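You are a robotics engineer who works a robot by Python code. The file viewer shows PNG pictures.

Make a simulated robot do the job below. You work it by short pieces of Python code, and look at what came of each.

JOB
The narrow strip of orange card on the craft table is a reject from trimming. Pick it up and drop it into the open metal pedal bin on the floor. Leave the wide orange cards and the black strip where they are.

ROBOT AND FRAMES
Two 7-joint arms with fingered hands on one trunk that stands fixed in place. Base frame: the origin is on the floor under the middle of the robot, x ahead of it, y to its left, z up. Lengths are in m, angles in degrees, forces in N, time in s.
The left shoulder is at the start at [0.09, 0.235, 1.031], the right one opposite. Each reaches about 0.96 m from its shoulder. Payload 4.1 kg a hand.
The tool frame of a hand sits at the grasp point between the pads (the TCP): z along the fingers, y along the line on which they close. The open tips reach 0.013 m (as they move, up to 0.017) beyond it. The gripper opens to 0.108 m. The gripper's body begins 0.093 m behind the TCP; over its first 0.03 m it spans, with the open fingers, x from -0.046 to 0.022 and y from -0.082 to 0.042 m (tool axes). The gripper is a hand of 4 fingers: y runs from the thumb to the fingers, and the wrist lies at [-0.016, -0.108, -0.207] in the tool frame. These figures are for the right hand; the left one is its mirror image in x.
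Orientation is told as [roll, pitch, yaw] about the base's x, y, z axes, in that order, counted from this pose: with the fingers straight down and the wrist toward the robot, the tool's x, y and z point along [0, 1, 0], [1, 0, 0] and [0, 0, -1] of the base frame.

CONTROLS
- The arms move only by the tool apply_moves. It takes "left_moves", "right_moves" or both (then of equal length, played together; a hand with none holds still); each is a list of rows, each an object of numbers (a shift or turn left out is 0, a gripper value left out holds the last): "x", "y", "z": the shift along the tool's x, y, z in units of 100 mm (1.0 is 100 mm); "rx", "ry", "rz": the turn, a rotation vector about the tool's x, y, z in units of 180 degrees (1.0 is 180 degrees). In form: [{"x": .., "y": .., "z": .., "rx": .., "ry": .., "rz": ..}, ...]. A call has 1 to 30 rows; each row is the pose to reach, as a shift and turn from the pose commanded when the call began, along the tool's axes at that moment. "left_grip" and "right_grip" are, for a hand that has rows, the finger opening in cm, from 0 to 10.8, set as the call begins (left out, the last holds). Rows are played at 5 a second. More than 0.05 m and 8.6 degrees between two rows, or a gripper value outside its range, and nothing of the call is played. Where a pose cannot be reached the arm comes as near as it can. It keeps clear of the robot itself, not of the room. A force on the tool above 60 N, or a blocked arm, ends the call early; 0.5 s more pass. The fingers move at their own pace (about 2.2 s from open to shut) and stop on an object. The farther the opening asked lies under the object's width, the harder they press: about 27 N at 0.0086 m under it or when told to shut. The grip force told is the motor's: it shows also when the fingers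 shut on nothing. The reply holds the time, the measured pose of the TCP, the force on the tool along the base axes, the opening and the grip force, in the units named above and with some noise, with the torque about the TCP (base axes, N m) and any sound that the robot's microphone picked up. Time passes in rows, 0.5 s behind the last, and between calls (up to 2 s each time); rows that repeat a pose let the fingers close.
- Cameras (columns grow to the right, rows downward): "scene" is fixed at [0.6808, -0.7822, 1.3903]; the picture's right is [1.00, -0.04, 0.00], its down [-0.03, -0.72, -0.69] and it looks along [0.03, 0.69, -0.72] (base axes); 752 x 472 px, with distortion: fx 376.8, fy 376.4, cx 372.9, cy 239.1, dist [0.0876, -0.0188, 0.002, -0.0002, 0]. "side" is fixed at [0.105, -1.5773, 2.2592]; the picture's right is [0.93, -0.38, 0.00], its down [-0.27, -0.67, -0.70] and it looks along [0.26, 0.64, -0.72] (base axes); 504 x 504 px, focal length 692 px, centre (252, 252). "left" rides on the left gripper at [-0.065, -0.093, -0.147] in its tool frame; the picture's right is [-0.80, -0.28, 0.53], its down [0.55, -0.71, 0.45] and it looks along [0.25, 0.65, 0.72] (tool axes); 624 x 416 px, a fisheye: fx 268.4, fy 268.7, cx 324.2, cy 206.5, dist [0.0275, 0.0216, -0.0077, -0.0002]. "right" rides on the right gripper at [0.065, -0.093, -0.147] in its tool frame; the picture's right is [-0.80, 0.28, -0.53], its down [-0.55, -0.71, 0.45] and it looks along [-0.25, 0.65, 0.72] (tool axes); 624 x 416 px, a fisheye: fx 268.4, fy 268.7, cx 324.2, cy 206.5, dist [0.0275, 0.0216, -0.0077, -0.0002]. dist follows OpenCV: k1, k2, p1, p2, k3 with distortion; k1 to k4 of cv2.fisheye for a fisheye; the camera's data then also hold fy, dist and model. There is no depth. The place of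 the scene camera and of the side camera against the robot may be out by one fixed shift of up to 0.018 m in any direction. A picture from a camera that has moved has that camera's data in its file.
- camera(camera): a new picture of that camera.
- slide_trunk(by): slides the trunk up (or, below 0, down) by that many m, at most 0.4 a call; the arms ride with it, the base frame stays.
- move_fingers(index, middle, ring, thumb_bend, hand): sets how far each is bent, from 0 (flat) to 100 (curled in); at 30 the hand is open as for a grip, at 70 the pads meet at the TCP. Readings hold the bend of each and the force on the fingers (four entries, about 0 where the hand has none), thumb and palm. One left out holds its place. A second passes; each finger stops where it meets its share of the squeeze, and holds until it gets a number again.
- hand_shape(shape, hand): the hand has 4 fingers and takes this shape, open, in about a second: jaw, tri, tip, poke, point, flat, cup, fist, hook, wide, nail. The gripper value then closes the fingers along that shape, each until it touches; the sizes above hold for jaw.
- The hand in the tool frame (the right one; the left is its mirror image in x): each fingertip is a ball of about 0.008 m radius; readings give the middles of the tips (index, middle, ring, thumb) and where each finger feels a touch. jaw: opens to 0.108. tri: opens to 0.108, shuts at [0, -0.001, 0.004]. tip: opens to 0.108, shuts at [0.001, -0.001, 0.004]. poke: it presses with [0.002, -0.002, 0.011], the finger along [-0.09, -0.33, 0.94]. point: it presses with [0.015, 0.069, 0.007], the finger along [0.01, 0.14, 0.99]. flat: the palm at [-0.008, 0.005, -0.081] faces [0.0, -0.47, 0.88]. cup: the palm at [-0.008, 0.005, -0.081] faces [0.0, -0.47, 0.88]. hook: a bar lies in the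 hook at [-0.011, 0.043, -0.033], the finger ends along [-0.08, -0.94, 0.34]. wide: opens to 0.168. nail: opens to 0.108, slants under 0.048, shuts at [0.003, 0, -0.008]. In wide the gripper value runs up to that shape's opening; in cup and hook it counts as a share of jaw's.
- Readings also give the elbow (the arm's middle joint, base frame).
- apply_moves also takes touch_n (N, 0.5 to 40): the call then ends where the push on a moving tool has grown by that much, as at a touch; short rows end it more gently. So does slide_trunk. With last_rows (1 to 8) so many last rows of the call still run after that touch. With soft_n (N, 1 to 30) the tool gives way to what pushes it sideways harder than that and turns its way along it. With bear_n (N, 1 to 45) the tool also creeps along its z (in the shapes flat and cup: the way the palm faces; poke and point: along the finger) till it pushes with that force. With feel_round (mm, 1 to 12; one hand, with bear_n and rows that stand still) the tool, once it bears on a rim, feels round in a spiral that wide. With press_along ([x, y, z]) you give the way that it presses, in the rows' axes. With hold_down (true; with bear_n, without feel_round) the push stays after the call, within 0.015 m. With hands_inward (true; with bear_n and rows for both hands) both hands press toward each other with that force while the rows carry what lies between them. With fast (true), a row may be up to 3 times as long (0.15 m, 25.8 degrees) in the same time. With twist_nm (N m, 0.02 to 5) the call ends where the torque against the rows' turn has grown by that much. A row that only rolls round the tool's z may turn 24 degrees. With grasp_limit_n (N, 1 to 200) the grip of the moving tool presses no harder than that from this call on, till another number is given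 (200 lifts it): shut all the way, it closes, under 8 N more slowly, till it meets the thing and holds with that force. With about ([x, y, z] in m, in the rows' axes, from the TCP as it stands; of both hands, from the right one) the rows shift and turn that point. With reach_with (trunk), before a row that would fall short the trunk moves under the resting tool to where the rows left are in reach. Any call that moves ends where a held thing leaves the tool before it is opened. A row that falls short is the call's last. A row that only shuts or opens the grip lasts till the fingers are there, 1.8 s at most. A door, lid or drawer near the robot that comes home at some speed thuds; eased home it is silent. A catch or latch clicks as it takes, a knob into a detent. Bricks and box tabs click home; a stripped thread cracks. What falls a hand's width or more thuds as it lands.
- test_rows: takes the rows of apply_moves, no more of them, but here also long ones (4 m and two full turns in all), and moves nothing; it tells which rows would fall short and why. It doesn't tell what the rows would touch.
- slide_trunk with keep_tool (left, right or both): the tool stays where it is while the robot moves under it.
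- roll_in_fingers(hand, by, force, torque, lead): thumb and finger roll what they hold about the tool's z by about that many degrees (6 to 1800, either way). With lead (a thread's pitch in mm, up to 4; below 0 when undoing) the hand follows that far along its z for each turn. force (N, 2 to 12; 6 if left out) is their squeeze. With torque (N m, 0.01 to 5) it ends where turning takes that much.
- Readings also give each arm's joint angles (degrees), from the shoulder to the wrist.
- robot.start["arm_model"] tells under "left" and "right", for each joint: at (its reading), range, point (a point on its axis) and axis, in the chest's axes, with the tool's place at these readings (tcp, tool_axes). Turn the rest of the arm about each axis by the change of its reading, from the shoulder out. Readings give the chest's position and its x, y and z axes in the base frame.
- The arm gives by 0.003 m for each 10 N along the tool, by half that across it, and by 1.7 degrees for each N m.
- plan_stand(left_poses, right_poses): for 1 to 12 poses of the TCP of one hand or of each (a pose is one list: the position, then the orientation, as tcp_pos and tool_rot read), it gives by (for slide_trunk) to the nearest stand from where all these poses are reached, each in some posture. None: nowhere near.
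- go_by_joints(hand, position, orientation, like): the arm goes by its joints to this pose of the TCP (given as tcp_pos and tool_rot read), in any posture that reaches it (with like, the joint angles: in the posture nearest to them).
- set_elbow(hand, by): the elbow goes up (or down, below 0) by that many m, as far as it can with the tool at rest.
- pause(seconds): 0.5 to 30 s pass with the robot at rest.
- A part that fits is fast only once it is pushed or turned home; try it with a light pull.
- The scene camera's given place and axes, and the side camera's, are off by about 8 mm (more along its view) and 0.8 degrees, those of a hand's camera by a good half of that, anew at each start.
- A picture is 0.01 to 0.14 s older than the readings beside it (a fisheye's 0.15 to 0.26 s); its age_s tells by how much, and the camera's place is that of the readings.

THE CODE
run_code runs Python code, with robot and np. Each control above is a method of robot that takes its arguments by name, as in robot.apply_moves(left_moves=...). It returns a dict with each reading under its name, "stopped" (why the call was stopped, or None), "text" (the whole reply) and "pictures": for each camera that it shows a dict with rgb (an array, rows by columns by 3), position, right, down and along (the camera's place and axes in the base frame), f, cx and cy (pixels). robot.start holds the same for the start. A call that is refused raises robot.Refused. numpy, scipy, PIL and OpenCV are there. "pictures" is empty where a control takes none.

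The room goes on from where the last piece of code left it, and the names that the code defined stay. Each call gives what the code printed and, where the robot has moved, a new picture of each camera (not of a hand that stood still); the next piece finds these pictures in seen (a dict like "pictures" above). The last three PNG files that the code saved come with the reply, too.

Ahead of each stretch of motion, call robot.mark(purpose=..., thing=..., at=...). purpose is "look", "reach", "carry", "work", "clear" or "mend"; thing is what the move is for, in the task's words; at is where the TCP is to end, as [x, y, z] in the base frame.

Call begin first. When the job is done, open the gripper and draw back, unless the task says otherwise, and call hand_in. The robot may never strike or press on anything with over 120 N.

Request:
begin()

```text
The code runs in /workdir/runs/start0.
time: 0.0
left_tcp_pos: [0.6474, 0.1805, 1.0031]
left_tool_rot: [0.1, 0.1, 0.0]
left_force: [0.0, 0.1, 0.6]
left_ft_torque: [-0.02, 0.02, 0.0]
left_gripper_width: 0.1077
left_grasp_force: 0.0
left_shape: jaw
left_bend: [30.0, 30.0, 30.0, 30.0]
left_finger forces: [0.0, 0.0, 0.1, 0.1, 0.0, 0.0]
left_fingertips: [[-0.0089, 0.061, 0.0039], [0.0095, 0.0615, 0.0041], [0.0286, 0.062, 0.001], [0.0069, -0.0617, 0.0029]]
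left_joint angles: [67.6, 44.5, -28.5, 116.7, 55.5, -114.1, 60.7]
left_elbow: [0.4199, 0.4212, 0.9782]
right_tcp_pos: [0.5571, -0.3692, 0.9236]
right_tool_rot: [0.1, 0.1, 0.0]
right_force: [-0.3, -0.6, -0.1]
right_ft_torque: [0.02, 0.0, -0.01]
right_gripper_width: 0.1076
right_grasp_force: 0.1
right_shape: jaw
right_bend: [30.0, 30.0, 30.0, 30.0]
right_finger forces: [0.0, 0.0, 0.1, 0.0, 0.0, 0.0]
right_fingertips: [[0.0093, 0.0613, 0.0046], [-0.0097, 0.0621, 0.0036], [-0.0273, 0.063, 0.0002], [-0.0073, -0.0608, 0.0027]]
right_joint angles: [47.9, 89.5, -27.7, 111.3, -100.6, 74.3, -143.2]
right_elbow: [0.2002, -0.6006, 1.0681]
trunk travel left (down, up): [-0.525, 0.415]
chest position: [0.0025, -0.0011, 1.0174]
chest axes: [[1.0, 0.0, -0.0039], [0.0, 1.0, 0.001], [0.0039, -0.001, 1.0]]
at 0 s; pictures: scene, right, left, side
```

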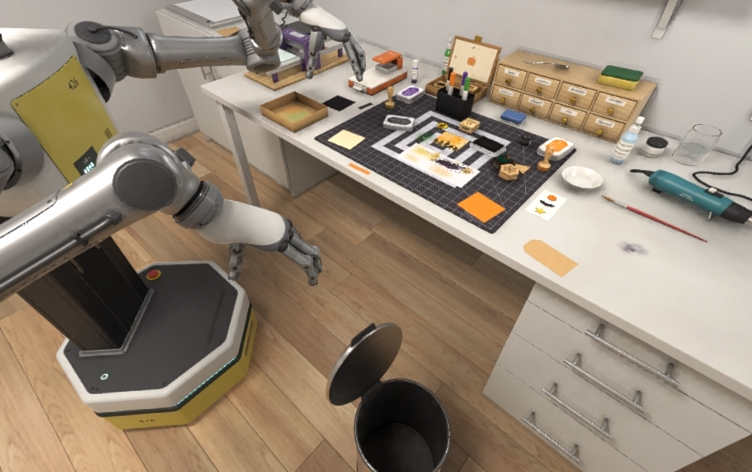

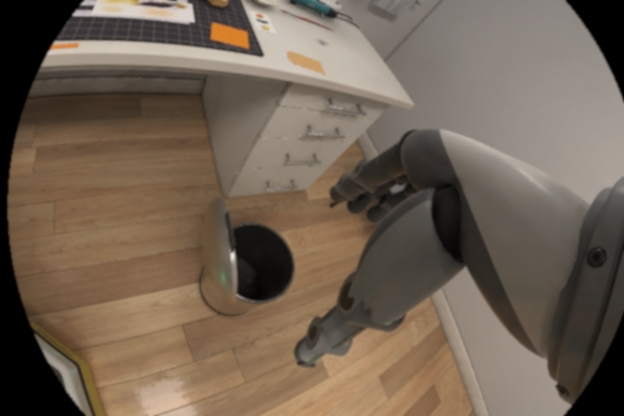

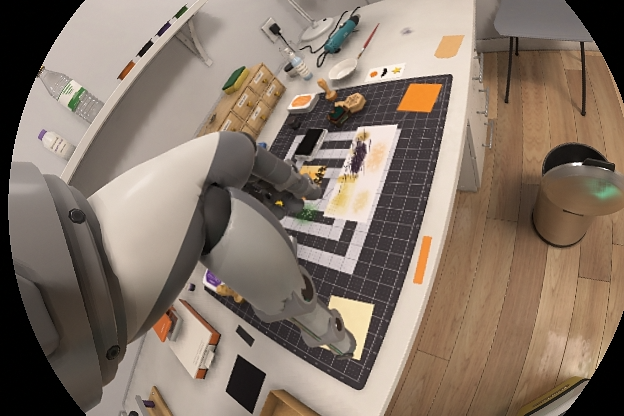

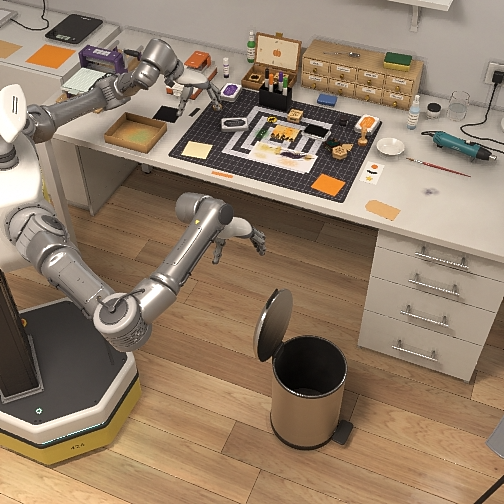

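```python
import cv2, json
from PIL import Image
S=robot.start
print(S.keys())
for k,p in S['pictures'].items():
    print(k,{a:(b if a!='rgb' else b.shape) for a,b in p.items()})
print(S['arm_model'])
def crop(img,x0,y0,x1,y1,s,name):
    c=Image.fromarray(img[y0:y1,x0:x1]).resize(((x1-x0)*s,(y1-y0)*s),Image.BICUBIC); c.save(name)
P=S['pictures']
crop(P['scene']['rgb'],300,120,420,200,8,'a.png')
crop(P['left']['rgb'],370,200,490,320,8,'b.png')
crop(P['side']['rgb'],170,140,290,220,8,'c.png')
```

```text
dict_keys(['stopped', 'text', 'time', 'left_tcp_pos', 'left_tool_rot', 'left_force', 'left_ft_torque', 'left_gripper_width', 'left_grasp_force', 'left_shape', 'left_bend', 'left_finger forces', 'left_fingertips', 'left_joint angles', 'left_elbow', 'right_tcp_pos', 'right_tool_rot', 'right_force', 'right_ft_torque', 'right_gripper_width', 'right_grasp_force', 'right_shape', 'right_bend', 'right_finger forces', 'right_fingertips', 'right_joint angles', 'right_elbow', 'trunk travel left (down, up)', 'chest position', 'chest axes', 'pictures', 'arm_model'])
scene {'position': array([ 0.6808, -0.7822,  1.3903]), 'right': array([ 0.9992, -0.0407,  0.    ]), 'down': array([-0.0292, -0.7184, -0.695 ]), 'along': array([ 0.0283,  0.6945, -0.719 ]), 'f': 376.8, 'cx': 372.9, 'cy': 239.1, 'fy': 376.4, 'dist': array([ 0.0876, -0.0188,  0.002 , -0.0002,  0.    ]), 'model': 'radial', 'age_s': 0.043, 'rgb': (472, 752, 3)}
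right {'position': array([ 0.464 , -0.3029,  1.0712]), 'right': array([ 0.2843, -0.7978,  0.5317]), 'down': array([-0.7077, -0.5487, -0.4451]), 'along': array([ 0.6468, -0.2496, -0.7206]), 'f': 268.4, 'cx': 324.2, 'cy': 206.5, 'fy': 268.7, 'dist': array([ 0.0275,  0.0216, -0.0077, -0.0002]), 'model': 'fisheye', 'age_s': 0.179, 'rgb': (416, 624, 3)}
left {'position': array([0.5545, 0.1146, 1.1499]), 'right': array([-0.2844, -0.7975, -0.5322]), 'down': array([-0.7066,  0.5496, -0.4458]), 'along': array([ 0.648 ,  0.2492, -0.7197]), 'f': 268.4, 'cx': 324.2, 'cy': 206.5, 'fy': 268.7, 'dist': array([ 0.0275,  0.0216, -0.0077, -0.0002]), 'model': 'fisheye', 'age_s': 0.174, 'rgb': (416, 624, 3)}
side {'position': array([ 0.105 , -1.5773,  2.2592]), 'right': array([ 0.926 , -0.3776,  0.    ]), 'down': array([-0.2712, -0.665 , -0.6958]), 'along': array([ 0.2627,  0.6443, -0.7182]), 'f': 692.4, 'cx': 252.0, 'cy': 252.0, 'age_s': 0.043, 'rgb': (504, 504, 3)}
{'left': {'at': [67.63, 44.47, -28.45, 116.71, 55.45, -114.12, 60.69], 'range': [[-66.0, 170.0], [-23.0, 147.0], [-147.0, 147.0], [2.0, 144.0], [-164.0, 164.0], [-115.0, 115.0], [-172.0, 172.0]], 'point': [[0.066, 0.1667, 0.0004], [0.0861, 0.2363, 0.0133], [0.1806, 0.298, -0.008], [0.4179, 0.4226, -0.0394], [0.46, 0.3449, 0.0266], [0.5293, 0.1984, 0.195], [0.5627, 0.1983, 0.1513]], 'axis': [[0.0011, -0.9556, -0.2946], [0.3771, -0.2724, 0.8852], [-0.8227, -0.5376, 0.185], [0.1945, -0.5718, -0.797], [-0.1075, 0.7952, -0.5967], [-0.6928, -0.4904, -0.5287], [-0.6069, 0.0006, 0.7948]], 'slides': [False, False, False, False, False, False, False], 'tcp': [0.6389, 0.182, -0.0113], 'tool_axes': [[-0.0005, 1.0, -0.0011], [1.0, 0.0005, 0.0064], [0.0064, -0.0011, -1.0]]}, 'right': {'at': [47.89, 89.48, -27.68, 111.25, -100.59, 74.33, -143.25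], 'range': [[-66.0, 170.0], [-23.0, 147.0], [-147.0, 147.0], [2.0, 144.0], [-164.0, 164.0], [-115.0, 115.0], [-172.0, 172.0]], 'point': [[0.066, -0.1647, 0.0007], [0.0821, -0.2361, 0.0077], [0.108, -0.3476, 0.0179], [0.1974, -0.6, 0.0512], [0.2966, -0.5648, 0.084], [0.4399, -0.3831, 0.117], [0.4733, -0.3831, 0.0733]], 'axis': [[-0.0012, -0.955, 0.2965], [-0.6678, -0.2199, -0.7111], [0.2253, -0.9703, 0.0885], [-0.318, 0.0126, 0.948], [0.7766, 0.577, 0.2528], [-0.4761, 0.8004, -0.3642], [0.607, -0.0006, -0.7947]], 'slides': [False, False, False, False, False, False, False], 'tcp': [0.5495, -0.3671, -0.0892], 'tool_axes': [[-0.0007, 1.0, -0.0013], [1.0, 0.0007, 0.0065], [0.0065, -0.0013, -1.0]]}}
at 0 s; pictures: a.png, b.png, c.png
```

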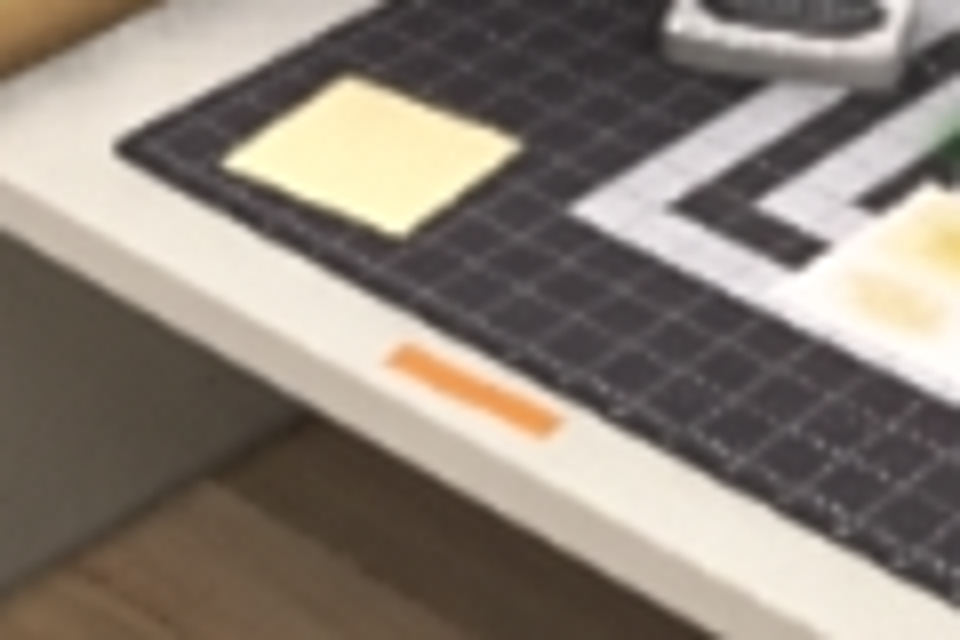

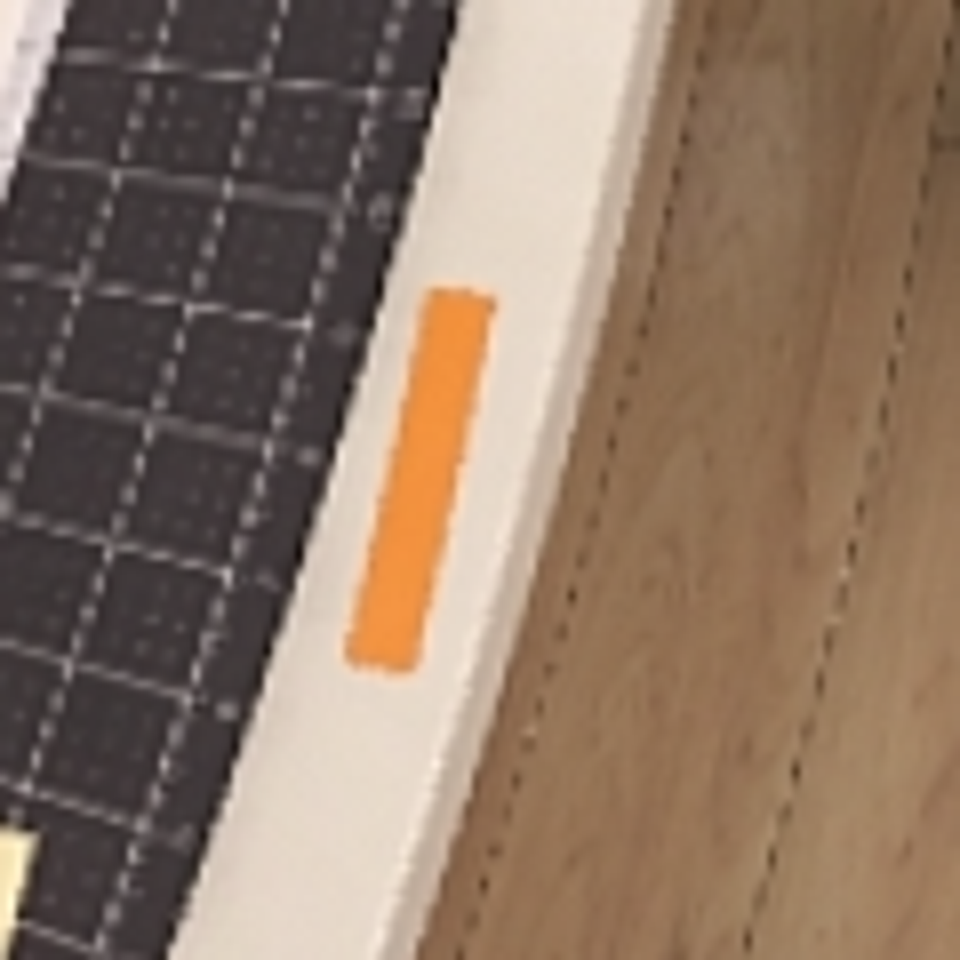

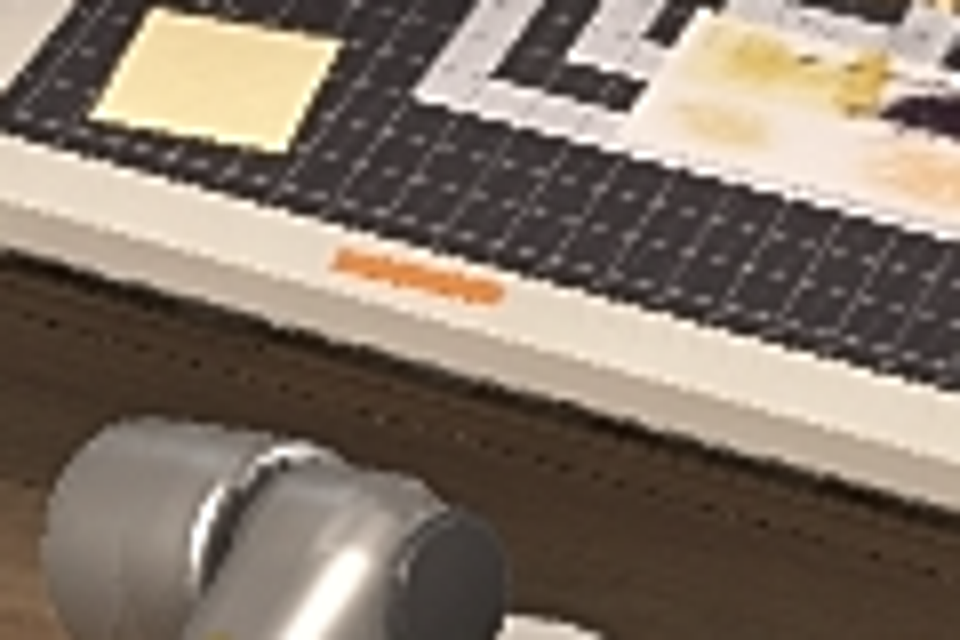

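```python
def ray(p,u,v):
    K=np.array([[p['f'],0,p['cx']],[0,p.get('fy',p['f']),p['cy']],[0,0,1.]])
    pt=np.array([[[u,v]]],float)
    m=p.get('model')
    if m=='fisheye': n=cv2.fisheye.undistortPoints(pt,K,np.array(p['dist'],float))[0,0]
    elif m=='radial': n=cv2.undistortPoints(pt,K,np.array(p['dist'],float))[0,0]
    else: n=np.array([(u-K[0,2])/K[0,0],(v-K[1,2])/K[1,1]])
    d=n[0]*np.array(p['right'])+n[1]*np.array(p['down'])+np.array(p['along'])
    return np.array(p['position'],float),d/np.linalg.norm(d)
def proj(p,X):
    X=np.atleast_2d(X)-p['position']
    c=np.stack([X@p['right'],X@p['down'],X@p['along']],1)
    K=np.array([[p['f'],0,p['cx']],[0,p.get('fy',p['f']),p['cy']],[0,0,1.]])
    m=p.get('model')
    if m=='fisheye': return cv2.fisheye.projectPoints(c[None],np.zeros(3),np.zeros(3),K,np.array(p['dist'],float))[0][0]
    d=np.array(p['dist'],float) if m=='radial' else np.zeros(5)
    return cv2.projectPoints(c,np.zeros(3),np.zeros(3),K,d)[0][:,0]
def tri(rs):
    A=np.zeros((3,3));b=np.zeros(3)
    for o,d in rs:
        M=np.eye(3)-np.outer(d,d);A+=M;b+=M@o
    X=np.linalg.solve(A,b)
    return X,[round(float(np.linalg.norm(np.cross(X-o,d))),4) for o,d in rs]
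def onz(p,u,v,z):
    o,d=ray(p,u,v); return o+d*(z-o[2])/d[2]
def orange(img,box):
    x0,y0,x1,y1=box
    a=img[y0:y1,x0:x1].astype(float)
    w=np.clip((a[...,0]-a[...,2]-50)/80,0,1)*(a[...,0]>190)
    ys,xs=np.mgrid[y0:y1,x0:x1]
    return (w*xs).sum()/w.sum(),(w*ys).sum()/w.sum()
c={'scene':orange(P['scene']['rgb'],(344,160,374,177)),'left':orange(P['left']['rgb'],(410,232,434,288)),'side':orange(P['side']['rgb'],(208,168,236,180))}
print(c)
for ks in (['scene','left'],['side','left'],['scene','side','left']):
    print(ks,tri([ray(P[k],*c[k]) for k in ks]))
# wide orange card
c2={'scene':orange(P['scene']['rgb'],(455,188,508,226)),'left':orange(P['left']['rgb'],(394,80,444,115)),'side':orange(P['side']['rgb'],(308,172,348,198)),'right':orange(P['right']['rgb'],(207,20,252,50))}
print(c2)
for ks in (['scene','left'],['side','left'],['right','left'],['scene','side','left','right']):
    print(ks,tri([ray(P[k],*c2[k]) for k in ks]))
crop(P['right']['rgb'],30,0,350,330,3,'a.png')
crop(P['side']['rgb'],230,270,380,460,5,'b.png')
crop(P['scene']['rgb'],310,310,470,472,6,'c.png')
```

```text
{'scene': (np.float64(358.9002123142251), np.float64(168.47150089825251)), 'left': (np.float64(422.18359211663375), np.float64(259.635045856215)), 'side': (np.float64(221.88481474371284), np.float64(174.24073718564026))}
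['scene', 'left'] (array([0.6914828 , 0.13240604, 0.75044949]), [0.0159, 0.0159])
['side', 'left'] (array([0.69713025, 0.1357338 , 0.76941235]), [0.0033, 0.0033])
['scene', 'side', 'left'] (array([0.69166576, 0.13291444, 0.75905564]), [0.0203, 0.0094, 0.0125])
{'scene': (np.float64(480.63359974925567), np.float64(206.62463215448645)), 'left': (np.float64(419.8376175636994), np.float64(97.14213398384072)), 'side': (np.float64(327.7965560463173), np.float64(184.47919899725437)), 'right': (np.float64(229.13351989240317), np.float64(35.09334461364918))}
['scene', 'left'] (array([ 0.9962443 , -0.05227512,  0.7560988 ]), [0.013, 0.013])
['side', 'left'] (array([ 1.00015646, -0.04665118,  0.76873281]), [0.0002, 0.0002])
['right', 'left'] (array([ 1.00333898, -0.04766684,  0.76508137]), [0.0009, 0.0009])
['scene', 'side', 'left', 'right'] (array([ 0.99651497, -0.05056459,  0.76330288]), [0.0188, 0.0075, 0.0076, 0.0042])
at 0 s; pictures: a.png, b.png, c.png
```

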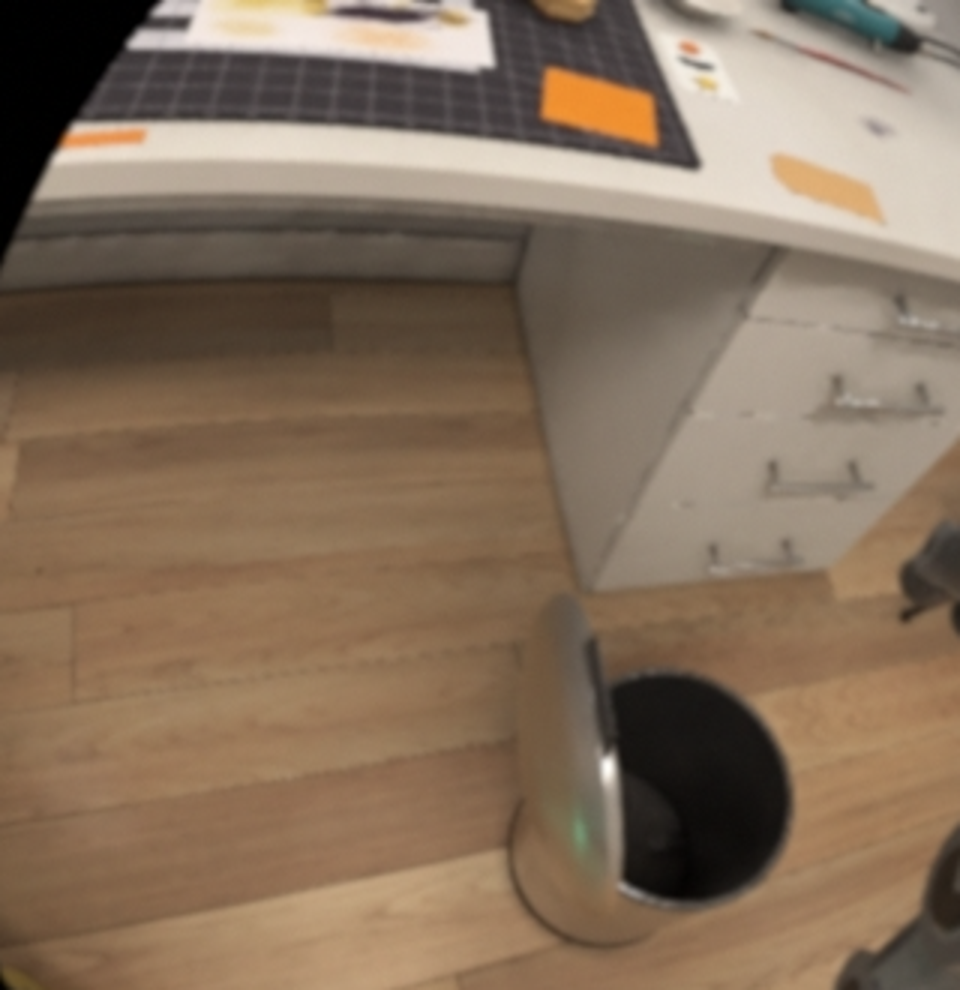

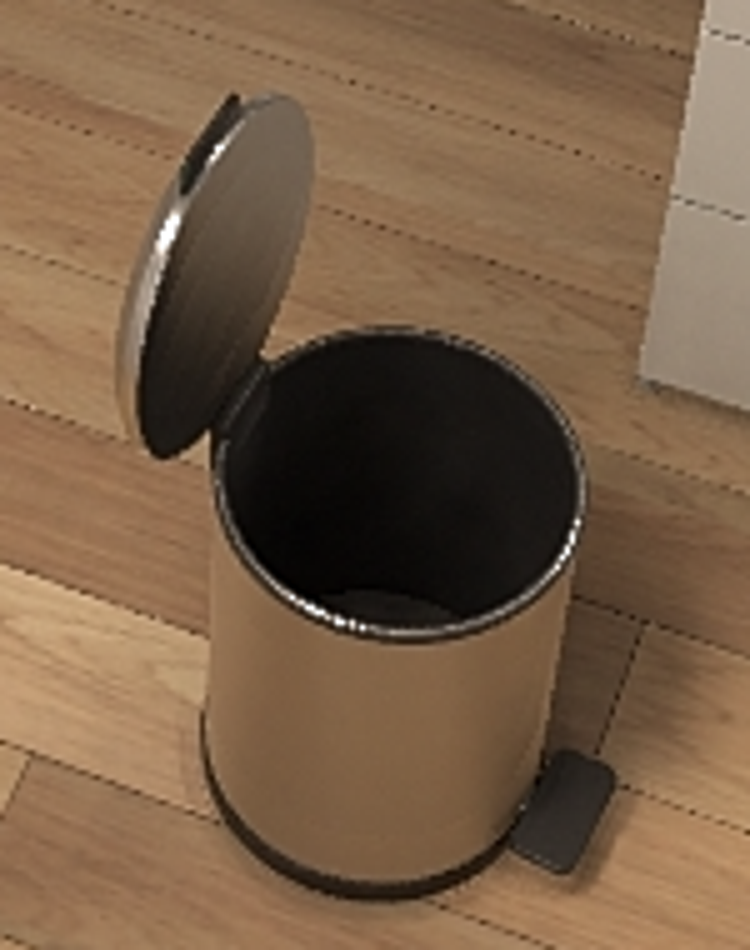

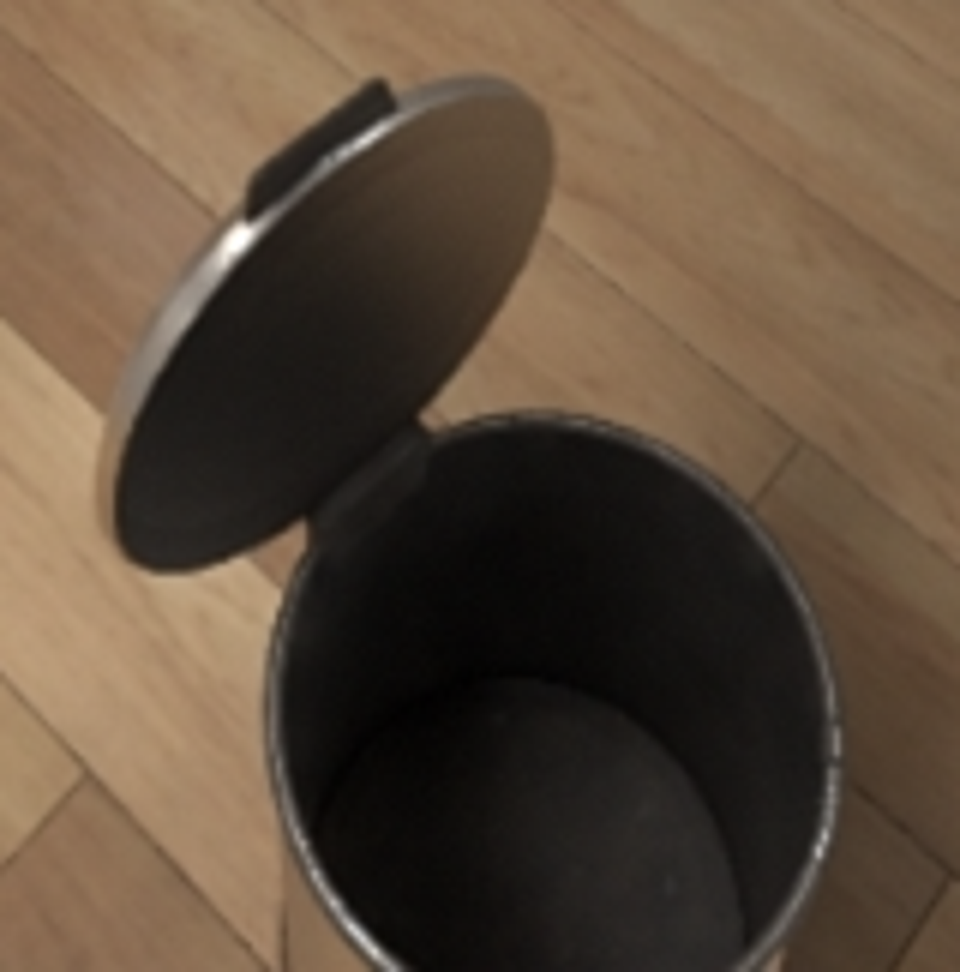

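```python
from scipy.optimize import least_squares
def px(x0,y0,s,u,v): return x0+(u+.5)/s-.5, y0+(v+.5)/s-.5
zt=0.763
L=P['left']
cs=[onz(L,*px(370,200,8,u,v),zt) for u,v in [(428,286),(498,293),(417,676),(343,662)]]
print(np.round(cs,4)); print([np.linalg.norm(cs[i]-cs[(i+1)%4]) for i in range(4)], np.mean(cs,0))
d=(cs[0]+cs[1]-cs[2]-cs[3]); print('strip dir',np.degrees(np.arctan2(d[1],d[0])))
ed=[onz(L,*px(370,200,8,u,v),zt) for u,v in [(645,0),(530,440),(385,930)]]
print('edge',np.round(ed,4), np.degrees(np.arctan2(*(ed[0]-ed[2])[[1,0]])))
me=[onz(L,*px(370,200,8,u,v),zt) for u,v in [(466,0),(340,440),(175,940)]]
print('mat',np.round(me,4))
R=P['right']
print('strip end',tri([ray(R,*px(30,0,3,146,136)),ray(L,*px(370,200,8,463,289))]))
print('mat corner',tri([ray(R,*px(30,0,3,700,168)),ray(L,452,74)]))
# bin rim
rim={'side':[px(230,270,5,*q) for q in [(400,328),(500,358),(565,420),(585,490),(560,570),(480,625),(400,637),(300,607),(235,545),(217,480),(320,340)]],
'scene':[px(310,310,6,*q) for q in [(540,413),(650,438),(750,510),(815,620),(836,740),(815,860),(760,955),(370,950),(300,850),(272,720),(290,600)]],
'right':[px(30,0,3,*q) for q in [(660,673),(730,692),(775,740),(790,800),(770,865),(700,905),(640,897)]]}
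def res(q,ks):
    r=[]
    for k in ks:
        for u,v in rim[k]:
            X=onz(P[k],u,v,q[2]); r.append(np.hypot(X[0]-q[0],X[1]-q[1])-q[3])
    return r
for ks in (['side','right'],['scene','right'],['side','scene','right']):
    s=least_squares(res,[0.75,-0.4,0.4,0.12],args=(ks,)); print(ks,s.x,np.abs(s.fun).max())
print('lid top',tri([ray(P['side'],*px(230,270,5,210,145)),ray(P['scene'],*px(310,310,6,315,140)),ray(R,*px(30,0,3,602,690))]))
crop(P['left']['rgb'],500,120,624,260,6,'a.png')
crop(P['scene']['rgb'],200,0,752,280,2,'b.png')
crop(P['side']['rgb'],0,0,504,260,3,'c.png')
```

```text
[[0.7366 0.1159 0.763 ]
 [0.7273 0.1052 0.763 ]
 [0.6705 0.1542 0.763 ]
 [0.6802 0.1651 0.763 ]]
[np.float64(0.014244153244055409), np.float64(0.07499474648649689), np.float64(0.014537711660298824), np.float64(0.0748823895149233)] [0.70365511 0.13511196 0.763     ]
strip dir -40.937769704883024
edge [[0.7626 0.0482 0.763 ]
 [0.6984 0.1147 0.763 ]
 [0.632  0.1801 0.763 ]] -45.28100443937451
mat [[0.7859 0.0776 0.763 ]
 [0.719  0.1457 0.763 ]
 [0.6488 0.2159 0.763 ]]
strip end (array([0.72965101, 0.11112856, 0.76230453]), [0.0025, 0.0025])
mat corner (array([ 1.00687052, -0.14274026,  0.76594051]), [0.0008, 0.0008])
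['side', 'right'] [ 0.78420361 -0.41950505  0.34923665  0.12177867] 0.004187355593696429
['scene', 'right'] [ 0.7753277  -0.43490231  0.3490154   0.11839085] 0.015730158175782036
['side', 'scene', 'right'] [ 0.7738124  -0.43320699  0.36474084  0.11805121] 0.016131877310220435
lid top (array([ 0.68410161, -0.31571983,  0.61399795]), [0.0043, 0.0165, 0.0124])
at 0 s; pictures: a.png, b.png, c.png
```

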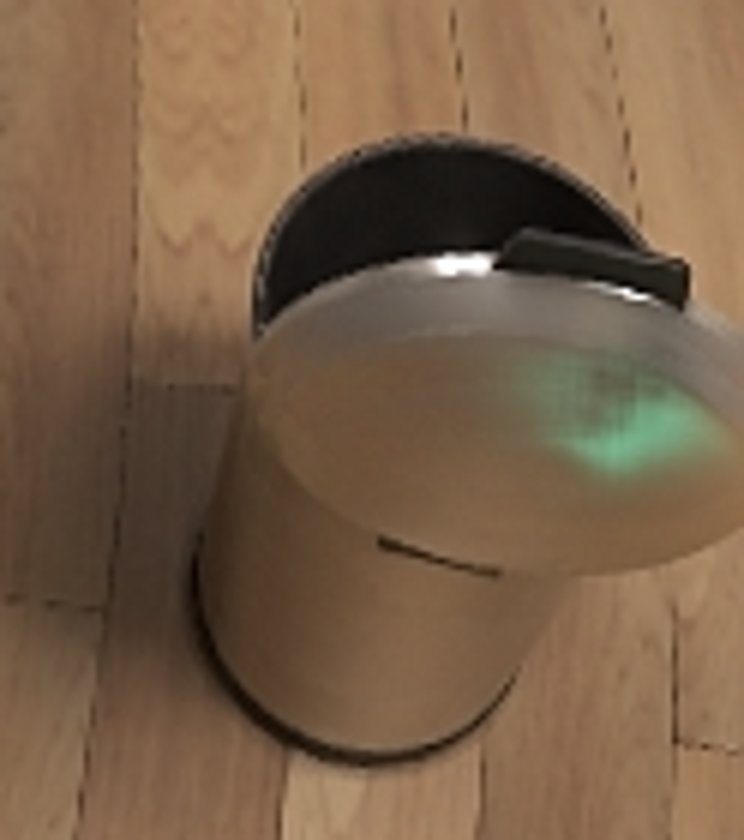

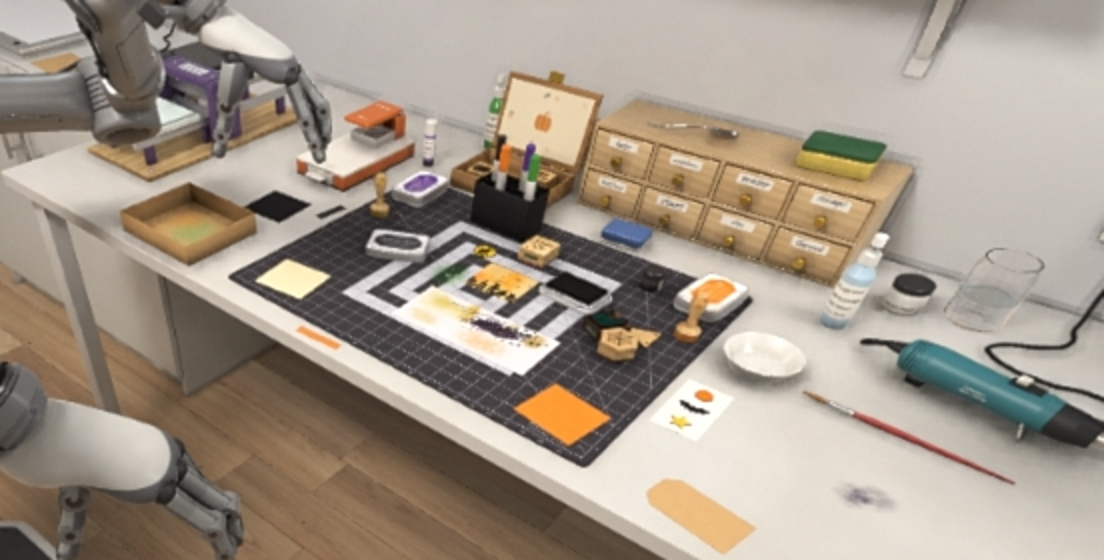

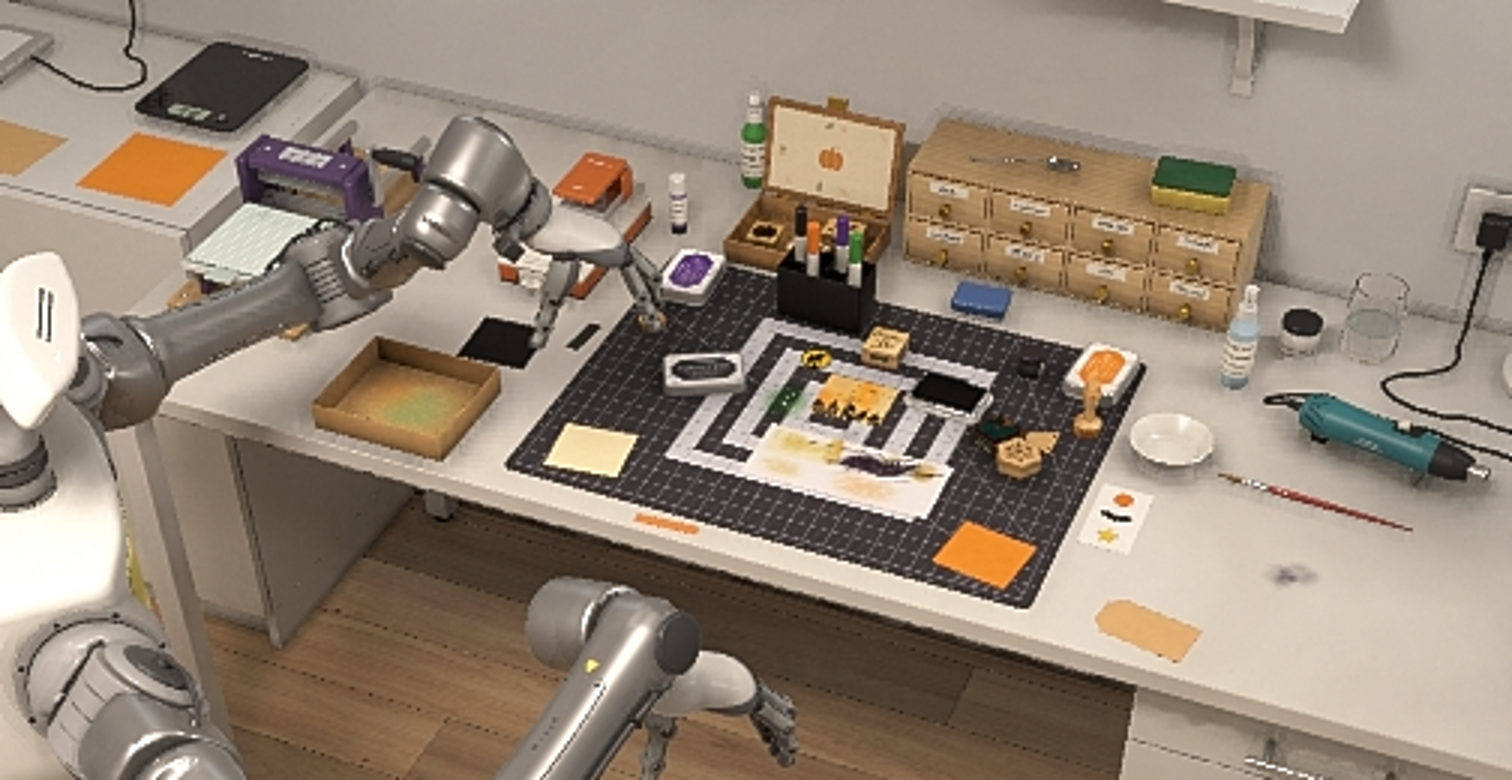

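```python
from scipy.spatial.transform import Rotation as Rot, Slerp
R0=np.array([[0,1,0],[1,0,0],[0,0,-1.]]).T
def Rm(rpy): return Rot.from_euler('xyz',rpy,degrees=True).as_matrix()@R0
def rpy(R): return Rot.from_matrix(R@R0.T).as_euler('xyz',degrees=True)
def row(p0,Ra,p,Rb):
    d=Ra.T@(np.array(p)-p0)*10; r=Rot.from_matrix(Ra.T@Rb).as_rotvec()/np.pi
    return dict(x=float(d[0]),y=float(d[1]),z=float(d[2]),rx=float(r[0]),ry=float(r[1]),rz=float(r[2]))
cmd={h:(np.array(S[h+'_tcp_pos']),Rm(S[h+'_tool_rot'])) for h in ('left','right')}
def test(h,poses):
    rows=[row(*cmd[h],p,Rm(r)) for p,r in poses]
    return robot.test_rows(**{h+'_moves':rows})['text']
print(test('right',[([0.66,0.02,0.86],[0,0,40]),([0.7037,0.135,0.82],[0,0,49]),([0.7037,0.135,0.765],[0,0,49])]))
for z in (0.55,0.45,0.40):
  for r in ([0,0,0],[0,0,30],[0,-20,0],[0,-30,20],[0,-30,0],[0,-45,0]):
    print(z,r,robot.plan_stand(right_poses=[[0.785,-0.43,z]+r])['text'][:200])
print('table corner',onz(P['side'],*px(0,0,3,160,400),0.763), onz(P['scene'],*px(200,0,2,3,172),0.763))
print('tray',[np.round(onz(P['side'],*px(0,0,3,*q),0.80),3) for q in [(313,400),(378,338),(500,370),(445,432)]])
```

```text
right hand would fall short: row 2, 3 (row 2: joint 7 at its end (1 is at the shoulder); short by 0.005 m and 1.0 degrees; another posture of the arm reaches the last pose; with reach_with the robot looks for a place from which the rows are in reach)
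right fingertips at the last pose, as now bent (base frame): [[0.735, 0.188, 0.761], [0.75, 0.176, 0.761], [0.764, 0.164, 0.765], [0.667, 0.085, 0.763]]
0.55 [0, 0, 0] by: -0.2
0.55 [0, 0, 30] by: -0.2
0.55 [0, -20, 0] by: -0.2
0.55 [0, -30, 20] by: -0.3
0.55 [0, -30, 0] by: -0.2
0.55 [0, -45, 0] by: -0.2
0.45 [0, 0, 0] by: -0.3
0.45 [0, 0, 30] by: -0.3
0.45 [0, -20, 0] by: -0.3
0.45 [0, -30, 20] by: -0.4
0.45 [0, -30, 0] by: -0.3
0.45 [0, -45, 0] by: -0.3
0.4 [0, 0, 0] by: -0.4
0.4 [0, 0, 30] by: -0.4
0.4 [0, -20, 0] by: -0.4
0.4 [0, -30, 20] by: -0.5
0.4 [0, -30, 0] by: -0.3
0.4 [0, -45, 0] by: -0.3
table corner [0.2129055  0.58999731 0.763     ] [0.10981436 0.63129416 0.763     ]
tray [array([0.376, 0.469, 0.8  ]), array([0.48 , 0.562, 0.8  ]), array([0.598, 0.443, 0.8  ]), array([0.503, 0.351, 0.8  ])]
at 0 s; pictures: scene, side
```

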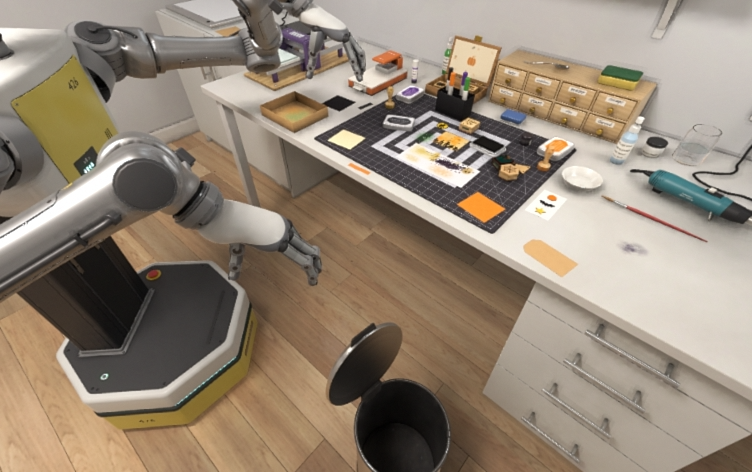

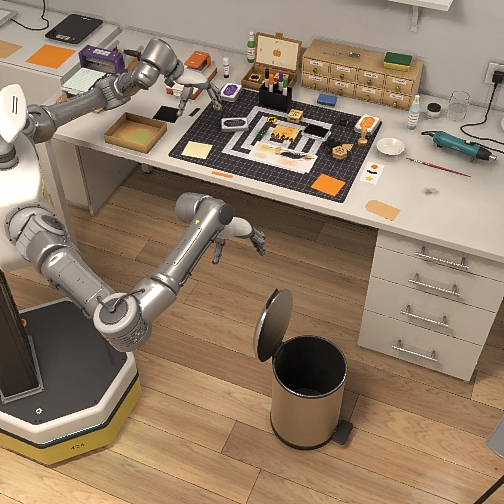

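```python
AM=S['arm_model']
def fk(h,q,chest=None,axes=None):
    m=AM[h]; chest=np.array(S['chest position']) if chest is None else np.array(chest)
    C=np.array(S['chest axes']).T if axes is None else np.array(axes).T
    Rr=np.eye(3);t=np.zeros(3);pts=[]
    for i in range(7):
        a=np.array(m['axis'][i]);a=a/np.linalg.norm(a);p=np.array(m['point'][i])
        pts.append(Rr@p+t)
        Ri=Rot.from_rotvec(a*np.radians(q[i]-m['at'][i])).as_matrix()
        t=t+Rr@(p-Ri@p);Rr=Rr@Ri
    tcp=Rr@np.array(m['tcp'])+t; T=Rr@np.array(m['tool_axes']).T
    return C@tcp+chest,C@T,np.array(pts)@C.T+chest
print(fk('right',S['right_joint angles']))
def ik(h,p,R,q0,chest=None,w=1e-4,elz=None):
    lo,hi=np.array(AM[h]['range']).T
    def f(q):
        a,b,pts=fk(h,q,chest)
        r=[(a-p),0.3*Rot.from_matrix(b@R.T).as_rotvec(),w*np.radians(q-q0)]
        if elz is not None: r.append([0.3*(pts[3][2]-elz)])
        return np.concatenate(r)
    s=least_squares(f,np.clip(q0,lo+.1,hi-.1),bounds=(lo,hi),x_scale=50)
    return s.x,np.linalg.norm(s.fun[:6]),fk(h,s.x,chest)[2]
np.set_printoptions(precision=3,suppress=True,linewidth=150)
qr=np.array(S['right_joint angles'])
G=np.array([0.7037,0.135,0.77])
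for q0 in (qr,np.array([60,40,-20,80,60,-80,30.])):
  for ez in (0.8,0.85,0.9,0.95,1.0,1.05,1.1,1.15):
    q,e,pts=ik('right',G,Rm([0,0,49]),q0,elz=ez); print(ez,q.round(0),round(e,4),pts[3],pts[5])
```

```text
(array([ 0.55154194, -0.36792321,  0.92567804]), array([[-7.57568813e-04,  1.00002415e+00,  3.01389454e-03],
       [ 1.00000128e+00,  7.45957863e-04, -2.45272874e-04],
       [-2.42992127e-04,  3.01461955e-03, -1.00002550e+00]]), array([[ 0.06850273, -0.1658007 ,  1.0176779 ],
       [ 0.08463257, -0.23720687,  1.0245464 ],
       [ 0.11054808, -0.3487198 ,  1.0345663 ],
       [ 0.20002399, -0.6011631 ,  1.06733565],
       [ 0.29933414, -0.56591705,  1.0997528 ],
       [ 0.44266149, -0.38414643,  1.13224357],
       [ 0.47590917, -0.38409857,  1.08842705]]))
0.8 [  68.   16.  -45.   68. -127.   67. -172.] 0.0271 [ 0.452 -0.239  0.907] [0.617 0.043 0.97 ]
0.85 [  71.   17.  -49.   66. -122.   64. -172.] 0.0216 [ 0.458 -0.241  0.923] [0.622 0.044 0.972]
0.9 [  74.   18.  -55.   64. -117.   61. -172.] 0.016 [ 0.463 -0.243  0.944] [0.628 0.044 0.974]
0.95 [  78.   20.  -62.   62. -109.   56. -172.] 0.0105 [ 0.468 -0.244  0.97 ] [0.634 0.044 0.975]
1.0 [  84.   22.  -74.   60.  -98.   49. -172.] 0.0062 [ 0.473 -0.243  1.005] [0.638 0.044 0.976]
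1.05 [  91.   23.  -89.   60.  -85.   41. -172.] 0.0056 [ 0.474 -0.236  1.047] [0.639 0.044 0.977]
1.1 [  98.   23. -102.   61.  -73.   33. -172.] 0.0092 [ 0.472 -0.224  1.085] [0.635 0.044 0.977]
1.15 [ 102.   22. -111.   64.  -65.   27. -172.] 0.0144 [ 0.467 -0.212  1.112] [0.629 0.045 0.977]
0.8 [ 56. -12. -15.  74.  18. -88.  -6.] 0.0018 [ 0.376 -0.096  0.817] [0.643 0.042 0.976]
0.85 [ 61.   5. -39.  78.  40. -79.  12.] 0.0 [ 0.424 -0.185  0.85 ] [0.645 0.043 0.977]
0.9 [ 68.  14. -54.  80.  52. -69.  22.] 0.0 [ 0.45  -0.228  0.9  ] [0.645 0.043 0.977]
0.95 [ 76.  20. -67.  82.  59. -59.  29.] 0.0 [ 0.464 -0.248  0.95 ] [0.645 0.043 0.977]
1.0 [ 83.  23. -79.  82.  66. -50.  35.] 0.0 [ 0.472 -0.253  1.   ] [0.645 0.043 0.977]
1.05 [ 91.  24. -92.  83.  72. -41.  40.] 0.0 [ 0.474 -0.246  1.05 ] [0.645 0.043 0.977]
1.1 [ 100.   24. -105.   83.   78.  -30.   45.] 0.0 [ 0.47  -0.226  1.1  ] [0.645 0.043 0.977]
1.15 [ 109.   20. -120.   83.   85.  -17.   50.] 0.0 [ 0.456 -0.187  1.15 ] [0.645 0.043 0.977]
at 0 s; pictures: none, as the robot has not moved
```

```python
ch0=np.array(S['chest position'])
for dz in (0.1,0,-0.1,-0.2,-0.3):
  ch=ch0+[0,0,dz]
  for ez in (-0.15,-0.05,0.05,0.15):
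    q,e,pts=ik('right',G,Rm([0,0,49]),qr,chest=ch,elz=1.03+dz+ez); print(dz,ez,q.round(0),round(e,4),pts[3])
print('drop')
for q0 in (qr,np.array([60,40,-20,80,60,-80,30.])):
 for r in ([0,0,30],[0,-15,20],[0,-20,0]):
  for ez in (0.95,1.05):
    q,e,pts=ik('right',np.array([0.785,-0.43,0.70]),Rm(r),q0,elz=ez); print(r,ez,q.round(0),round(e,4),pts[3],pts[5])
print('left')
ql=np.array(S['left_joint angles'])
for p,r in (([0.40,0.15,1.0],[0,0,0]),([0.38,0.12,0.9],[0,0,-20]),([0.42,0.12,0.95],[0,-30,-20]),([0.42,0.10,0.95],[0,-45,-30])):
    q,e,pts=ik('left',np.array(p),Rm(r),ql); print(p,r,q.round(0),round(e,4),pts[3],pts[5]); print(test('left',[(p,r)]))
```

```text
0.1 -0.15 [  72.   17.  -66.   58. -114.   48. -172.] 0.0164 [ 0.456 -0.237  1.018]
0.1 -0.05 [  83.   18.  -90.   55.  -92.   35. -172.] 0.0092 [ 0.47  -0.224  1.082]
0.1 0.05 [  94.   17. -114.   58.  -68.   21. -172.] 0.0151 [ 0.473 -0.196  1.146]
0.1 0.15 [ 101.   14. -127.   62.  -57.   13. -172.] 0.0251 [ 0.468 -0.174  1.183]
0 -0.15 [  73.   18.  -52.   64. -119.   62. -172.] 0.0182 [ 0.461 -0.242  0.935]
0 -0.05 [  81.   21.  -69.   61. -103.   52. -172.] 0.0077 [ 0.471 -0.244  0.99 ]
0 0.05 [  95.   23.  -97.   61.  -78.   36. -172.] 0.0074 [ 0.473 -0.229  1.071]
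0 0.15 [ 105.   21. -116.   65.  -62.   24. -172.] 0.0177 [ 0.464 -0.206  1.125]
-0.1 -0.15 [  76.   17.  -41.   67. -122.   74. -172.] 0.024 [ 0.467 -0.234  0.863]
-0.1 -0.05 [  83.   21.  -53.   63. -110.   67. -172.] 0.0132 [ 0.473 -0.241  0.907]
-0.1 0.05 [  94.   25.  -77.   61.  -88.   53. -172.] 0.0072 [ 0.472 -0.244  0.979]
-0.1 0.15 [ 106.   26. -101.   64.  -68.   39. -172.] 0.0146 [ 0.459 -0.232  1.047]
-0.2 -0.15 [  82.   16.  -33.   66. -123.   83. -172.] 0.0332 [ 0.473 -0.218  0.805]
-0.2 -0.05 [  87.   20.  -42.   62. -113.   77. -172.] 0.0234 [ 0.474 -0.227  0.839]
-0.2 0.05 [  95.   24.  -59.   59.  -97.   68. -172.] 0.0157 [ 0.471 -0.237  0.892]
-0.2 0.15 [ 105.   28.  -83.   60.  -77.   55. -172.] 0.0175 [ 0.457 -0.24   0.956]
-0.3 -0.15 [  90.   16.  -26.   62. -122.   89. -172.] 0.0467 [ 0.473 -0.203  0.757]
-0.3 -0.05 [  94.   19.  -34.   59. -114.   85. -172.] 0.0382 [ 0.471 -0.211  0.786]
-0.3 0.05 [  99.   23.  -47.   56. -102.   78. -172.] 0.0314 [ 0.465 -0.22   0.823]
-0.3 0.15 [ 106.   27.  -65.   55.  -86.   69. -172.] 0.0294 [ 0.453 -0.229  0.868]
drop
[0, 0, 30] 0.95 [  71.   67.  -89.   71.  -97.   26. -172.] 0.1046 [ 0.345 -0.522  1.029] [ 0.624 -0.409  0.89 ]
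[0, 0, 30] 1.05 [  79.   67. -103.   71.  -91.   20. -172.] 0.1035 [ 0.354 -0.512  1.058] [ 0.623 -0.409  0.892]
[0, -15, 20] 0.95 [  61.   69.  -78.   70.  -98.   15. -172.] 0.0566 [ 0.318 -0.541  0.995] [ 0.608 -0.445  0.865]
[0, -15, 20] 1.05 [  72.   69.  -99.   70.  -88.    6. -172.] 0.0556 [ 0.334 -0.531  1.036] [ 0.607 -0.446  0.868]
[0, -20, 0] 0.95 [  50.   65.  -56.   70. -123.   25. -150.] 0.0 [ 0.307 -0.541  0.95 ] [ 0.612 -0.446  0.857]
[0, -20, 0] 1.05 [  76.   67.  -99.   71. -135.   14. -112.] 0.0 [ 0.349 -0.517  1.05 ] [ 0.613 -0.446  0.857]
[0, 0, 30] 0.95 [ 58.  57. -55.  64.  90. -50. -18.] 0.0 [ 0.358 -0.497  0.95 ] [ 0.699 -0.498  0.907]
[0, 0, 30] 1.05 [  80.   59. -101.   61.  130.  -32.  -31.] 0.0 [ 0.389 -0.475  1.05 ] [ 0.699 -0.498  0.907]
[0, -15, 20] 0.95 [ 51.  65. -62.  80.  75. -24.   9.] 0.0 [ 0.31 -0.54  0.95] [ 0.642 -0.499  0.872]
[0, -15, 20] 1.05 [  76.   68. -109.   79.   75.   -0.   30.] 0.0026 [ 0.347 -0.52   1.045] [ 0.644 -0.501  0.873]
[0, -20, 0] 0.95 [ 51.  67. -74.  83.  16. -25.  80.] 0.0 [ 0.301 -0.546  0.95 ] [ 0.613 -0.446  0.857]
[0, -20, 0] 1.05 [  78.   67. -120.   75.  -26.  -14.  147.] 0.0 [ 0.348 -0.518  1.05 ] [ 0.612 -0.446  0.857]
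left
[0.4, 0.15, 1.0] [0, 0, 0] [  85.   59.  -34.  144.   98. -115.  100.] 0.0613 [0.389 0.464 1.109] [0.355 0.151 1.248]
left hand would fall short: row 1 (row 1: joint 4, 6 at its end (1 is at the shoulder); short by 0.099 m and 0.0 degrees; another posture of the arm reaches the last pose; with reach_with the robot looks for a place from which the rows are in reach)
left fingertips at the last pose, as now bent (base frame): [[0.459, 0.141, 0.995], [0.46, 0.16, 0.995], [0.46, 0.178, 0.999], [0.337, 0.157, 0.997]]
[0.38, 0.12, 0.9] [0, 0, -20] [  63.   43.  -31.  144.   78. -115.   75.] 0.1016 [0.412 0.424 0.945] [0.403 0.144 1.144]
left hand would fall short: row 1 (row 1: joint 4, 6 at its end (1 is at the shoulder); short by 0.144 m and 10.0 degrees; another posture of the arm reaches the last pose; with reach_with the robot looks for a place from which the rows are in reach)
left fingertips at the last pose, as now bent (base frame): [[0.433, 0.091, 0.895], [0.44, 0.108, 0.895], [0.446, 0.125, 0.899], [0.323, 0.148, 0.897]]
[0.42, 0.12, 0.95] [0, -30, -20] [  35.  -23.  -23.  144.  -32. -115.   -8.] 0.0993 [0.269 0.057 0.74 ] [0.304 0.119 1.067]
left hand would fall short: row 1 (row 1: joint 4, 6 at its end (1 is at the shoulder); short by 0.133 m and 19.0 degrees; the last pose is in reach with the trunk moved by -0.1 m; with reach_with the robot looks for a place from which the rows are in reach)
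left fingertips at the last pose, as now bent (base frame): [[0.467, 0.093, 0.976], [0.474, 0.111, 0.977], [0.478, 0.128, 0.98], [0.372, 0.145, 0.917]]
[0.42, 0.1, 0.95] [0, -45, -30] [  35.  -23.  -19.  144.  -17. -108.   -8.] 0.1305 [0.271 0.058 0.74 ] [0.327 0.127 1.064]
left hand would fall short: row 1 (row 1: joint 4 at its end (1 is at the shoulder); short by 0.148 m and 33.0 degrees; the last pose is in reach with the trunk moved by -0.2 m; with reach_with the robot looks for a place from which the rows are in reach)
left fingertips at the last pose, as now bent (base frame): [[0.454, 0.07, 0.99], [0.464, 0.086, 0.99], [0.47, 0.103, 0.993], [0.386, 0.127, 0.905]]
at 0 s; pictures: scene, side
```

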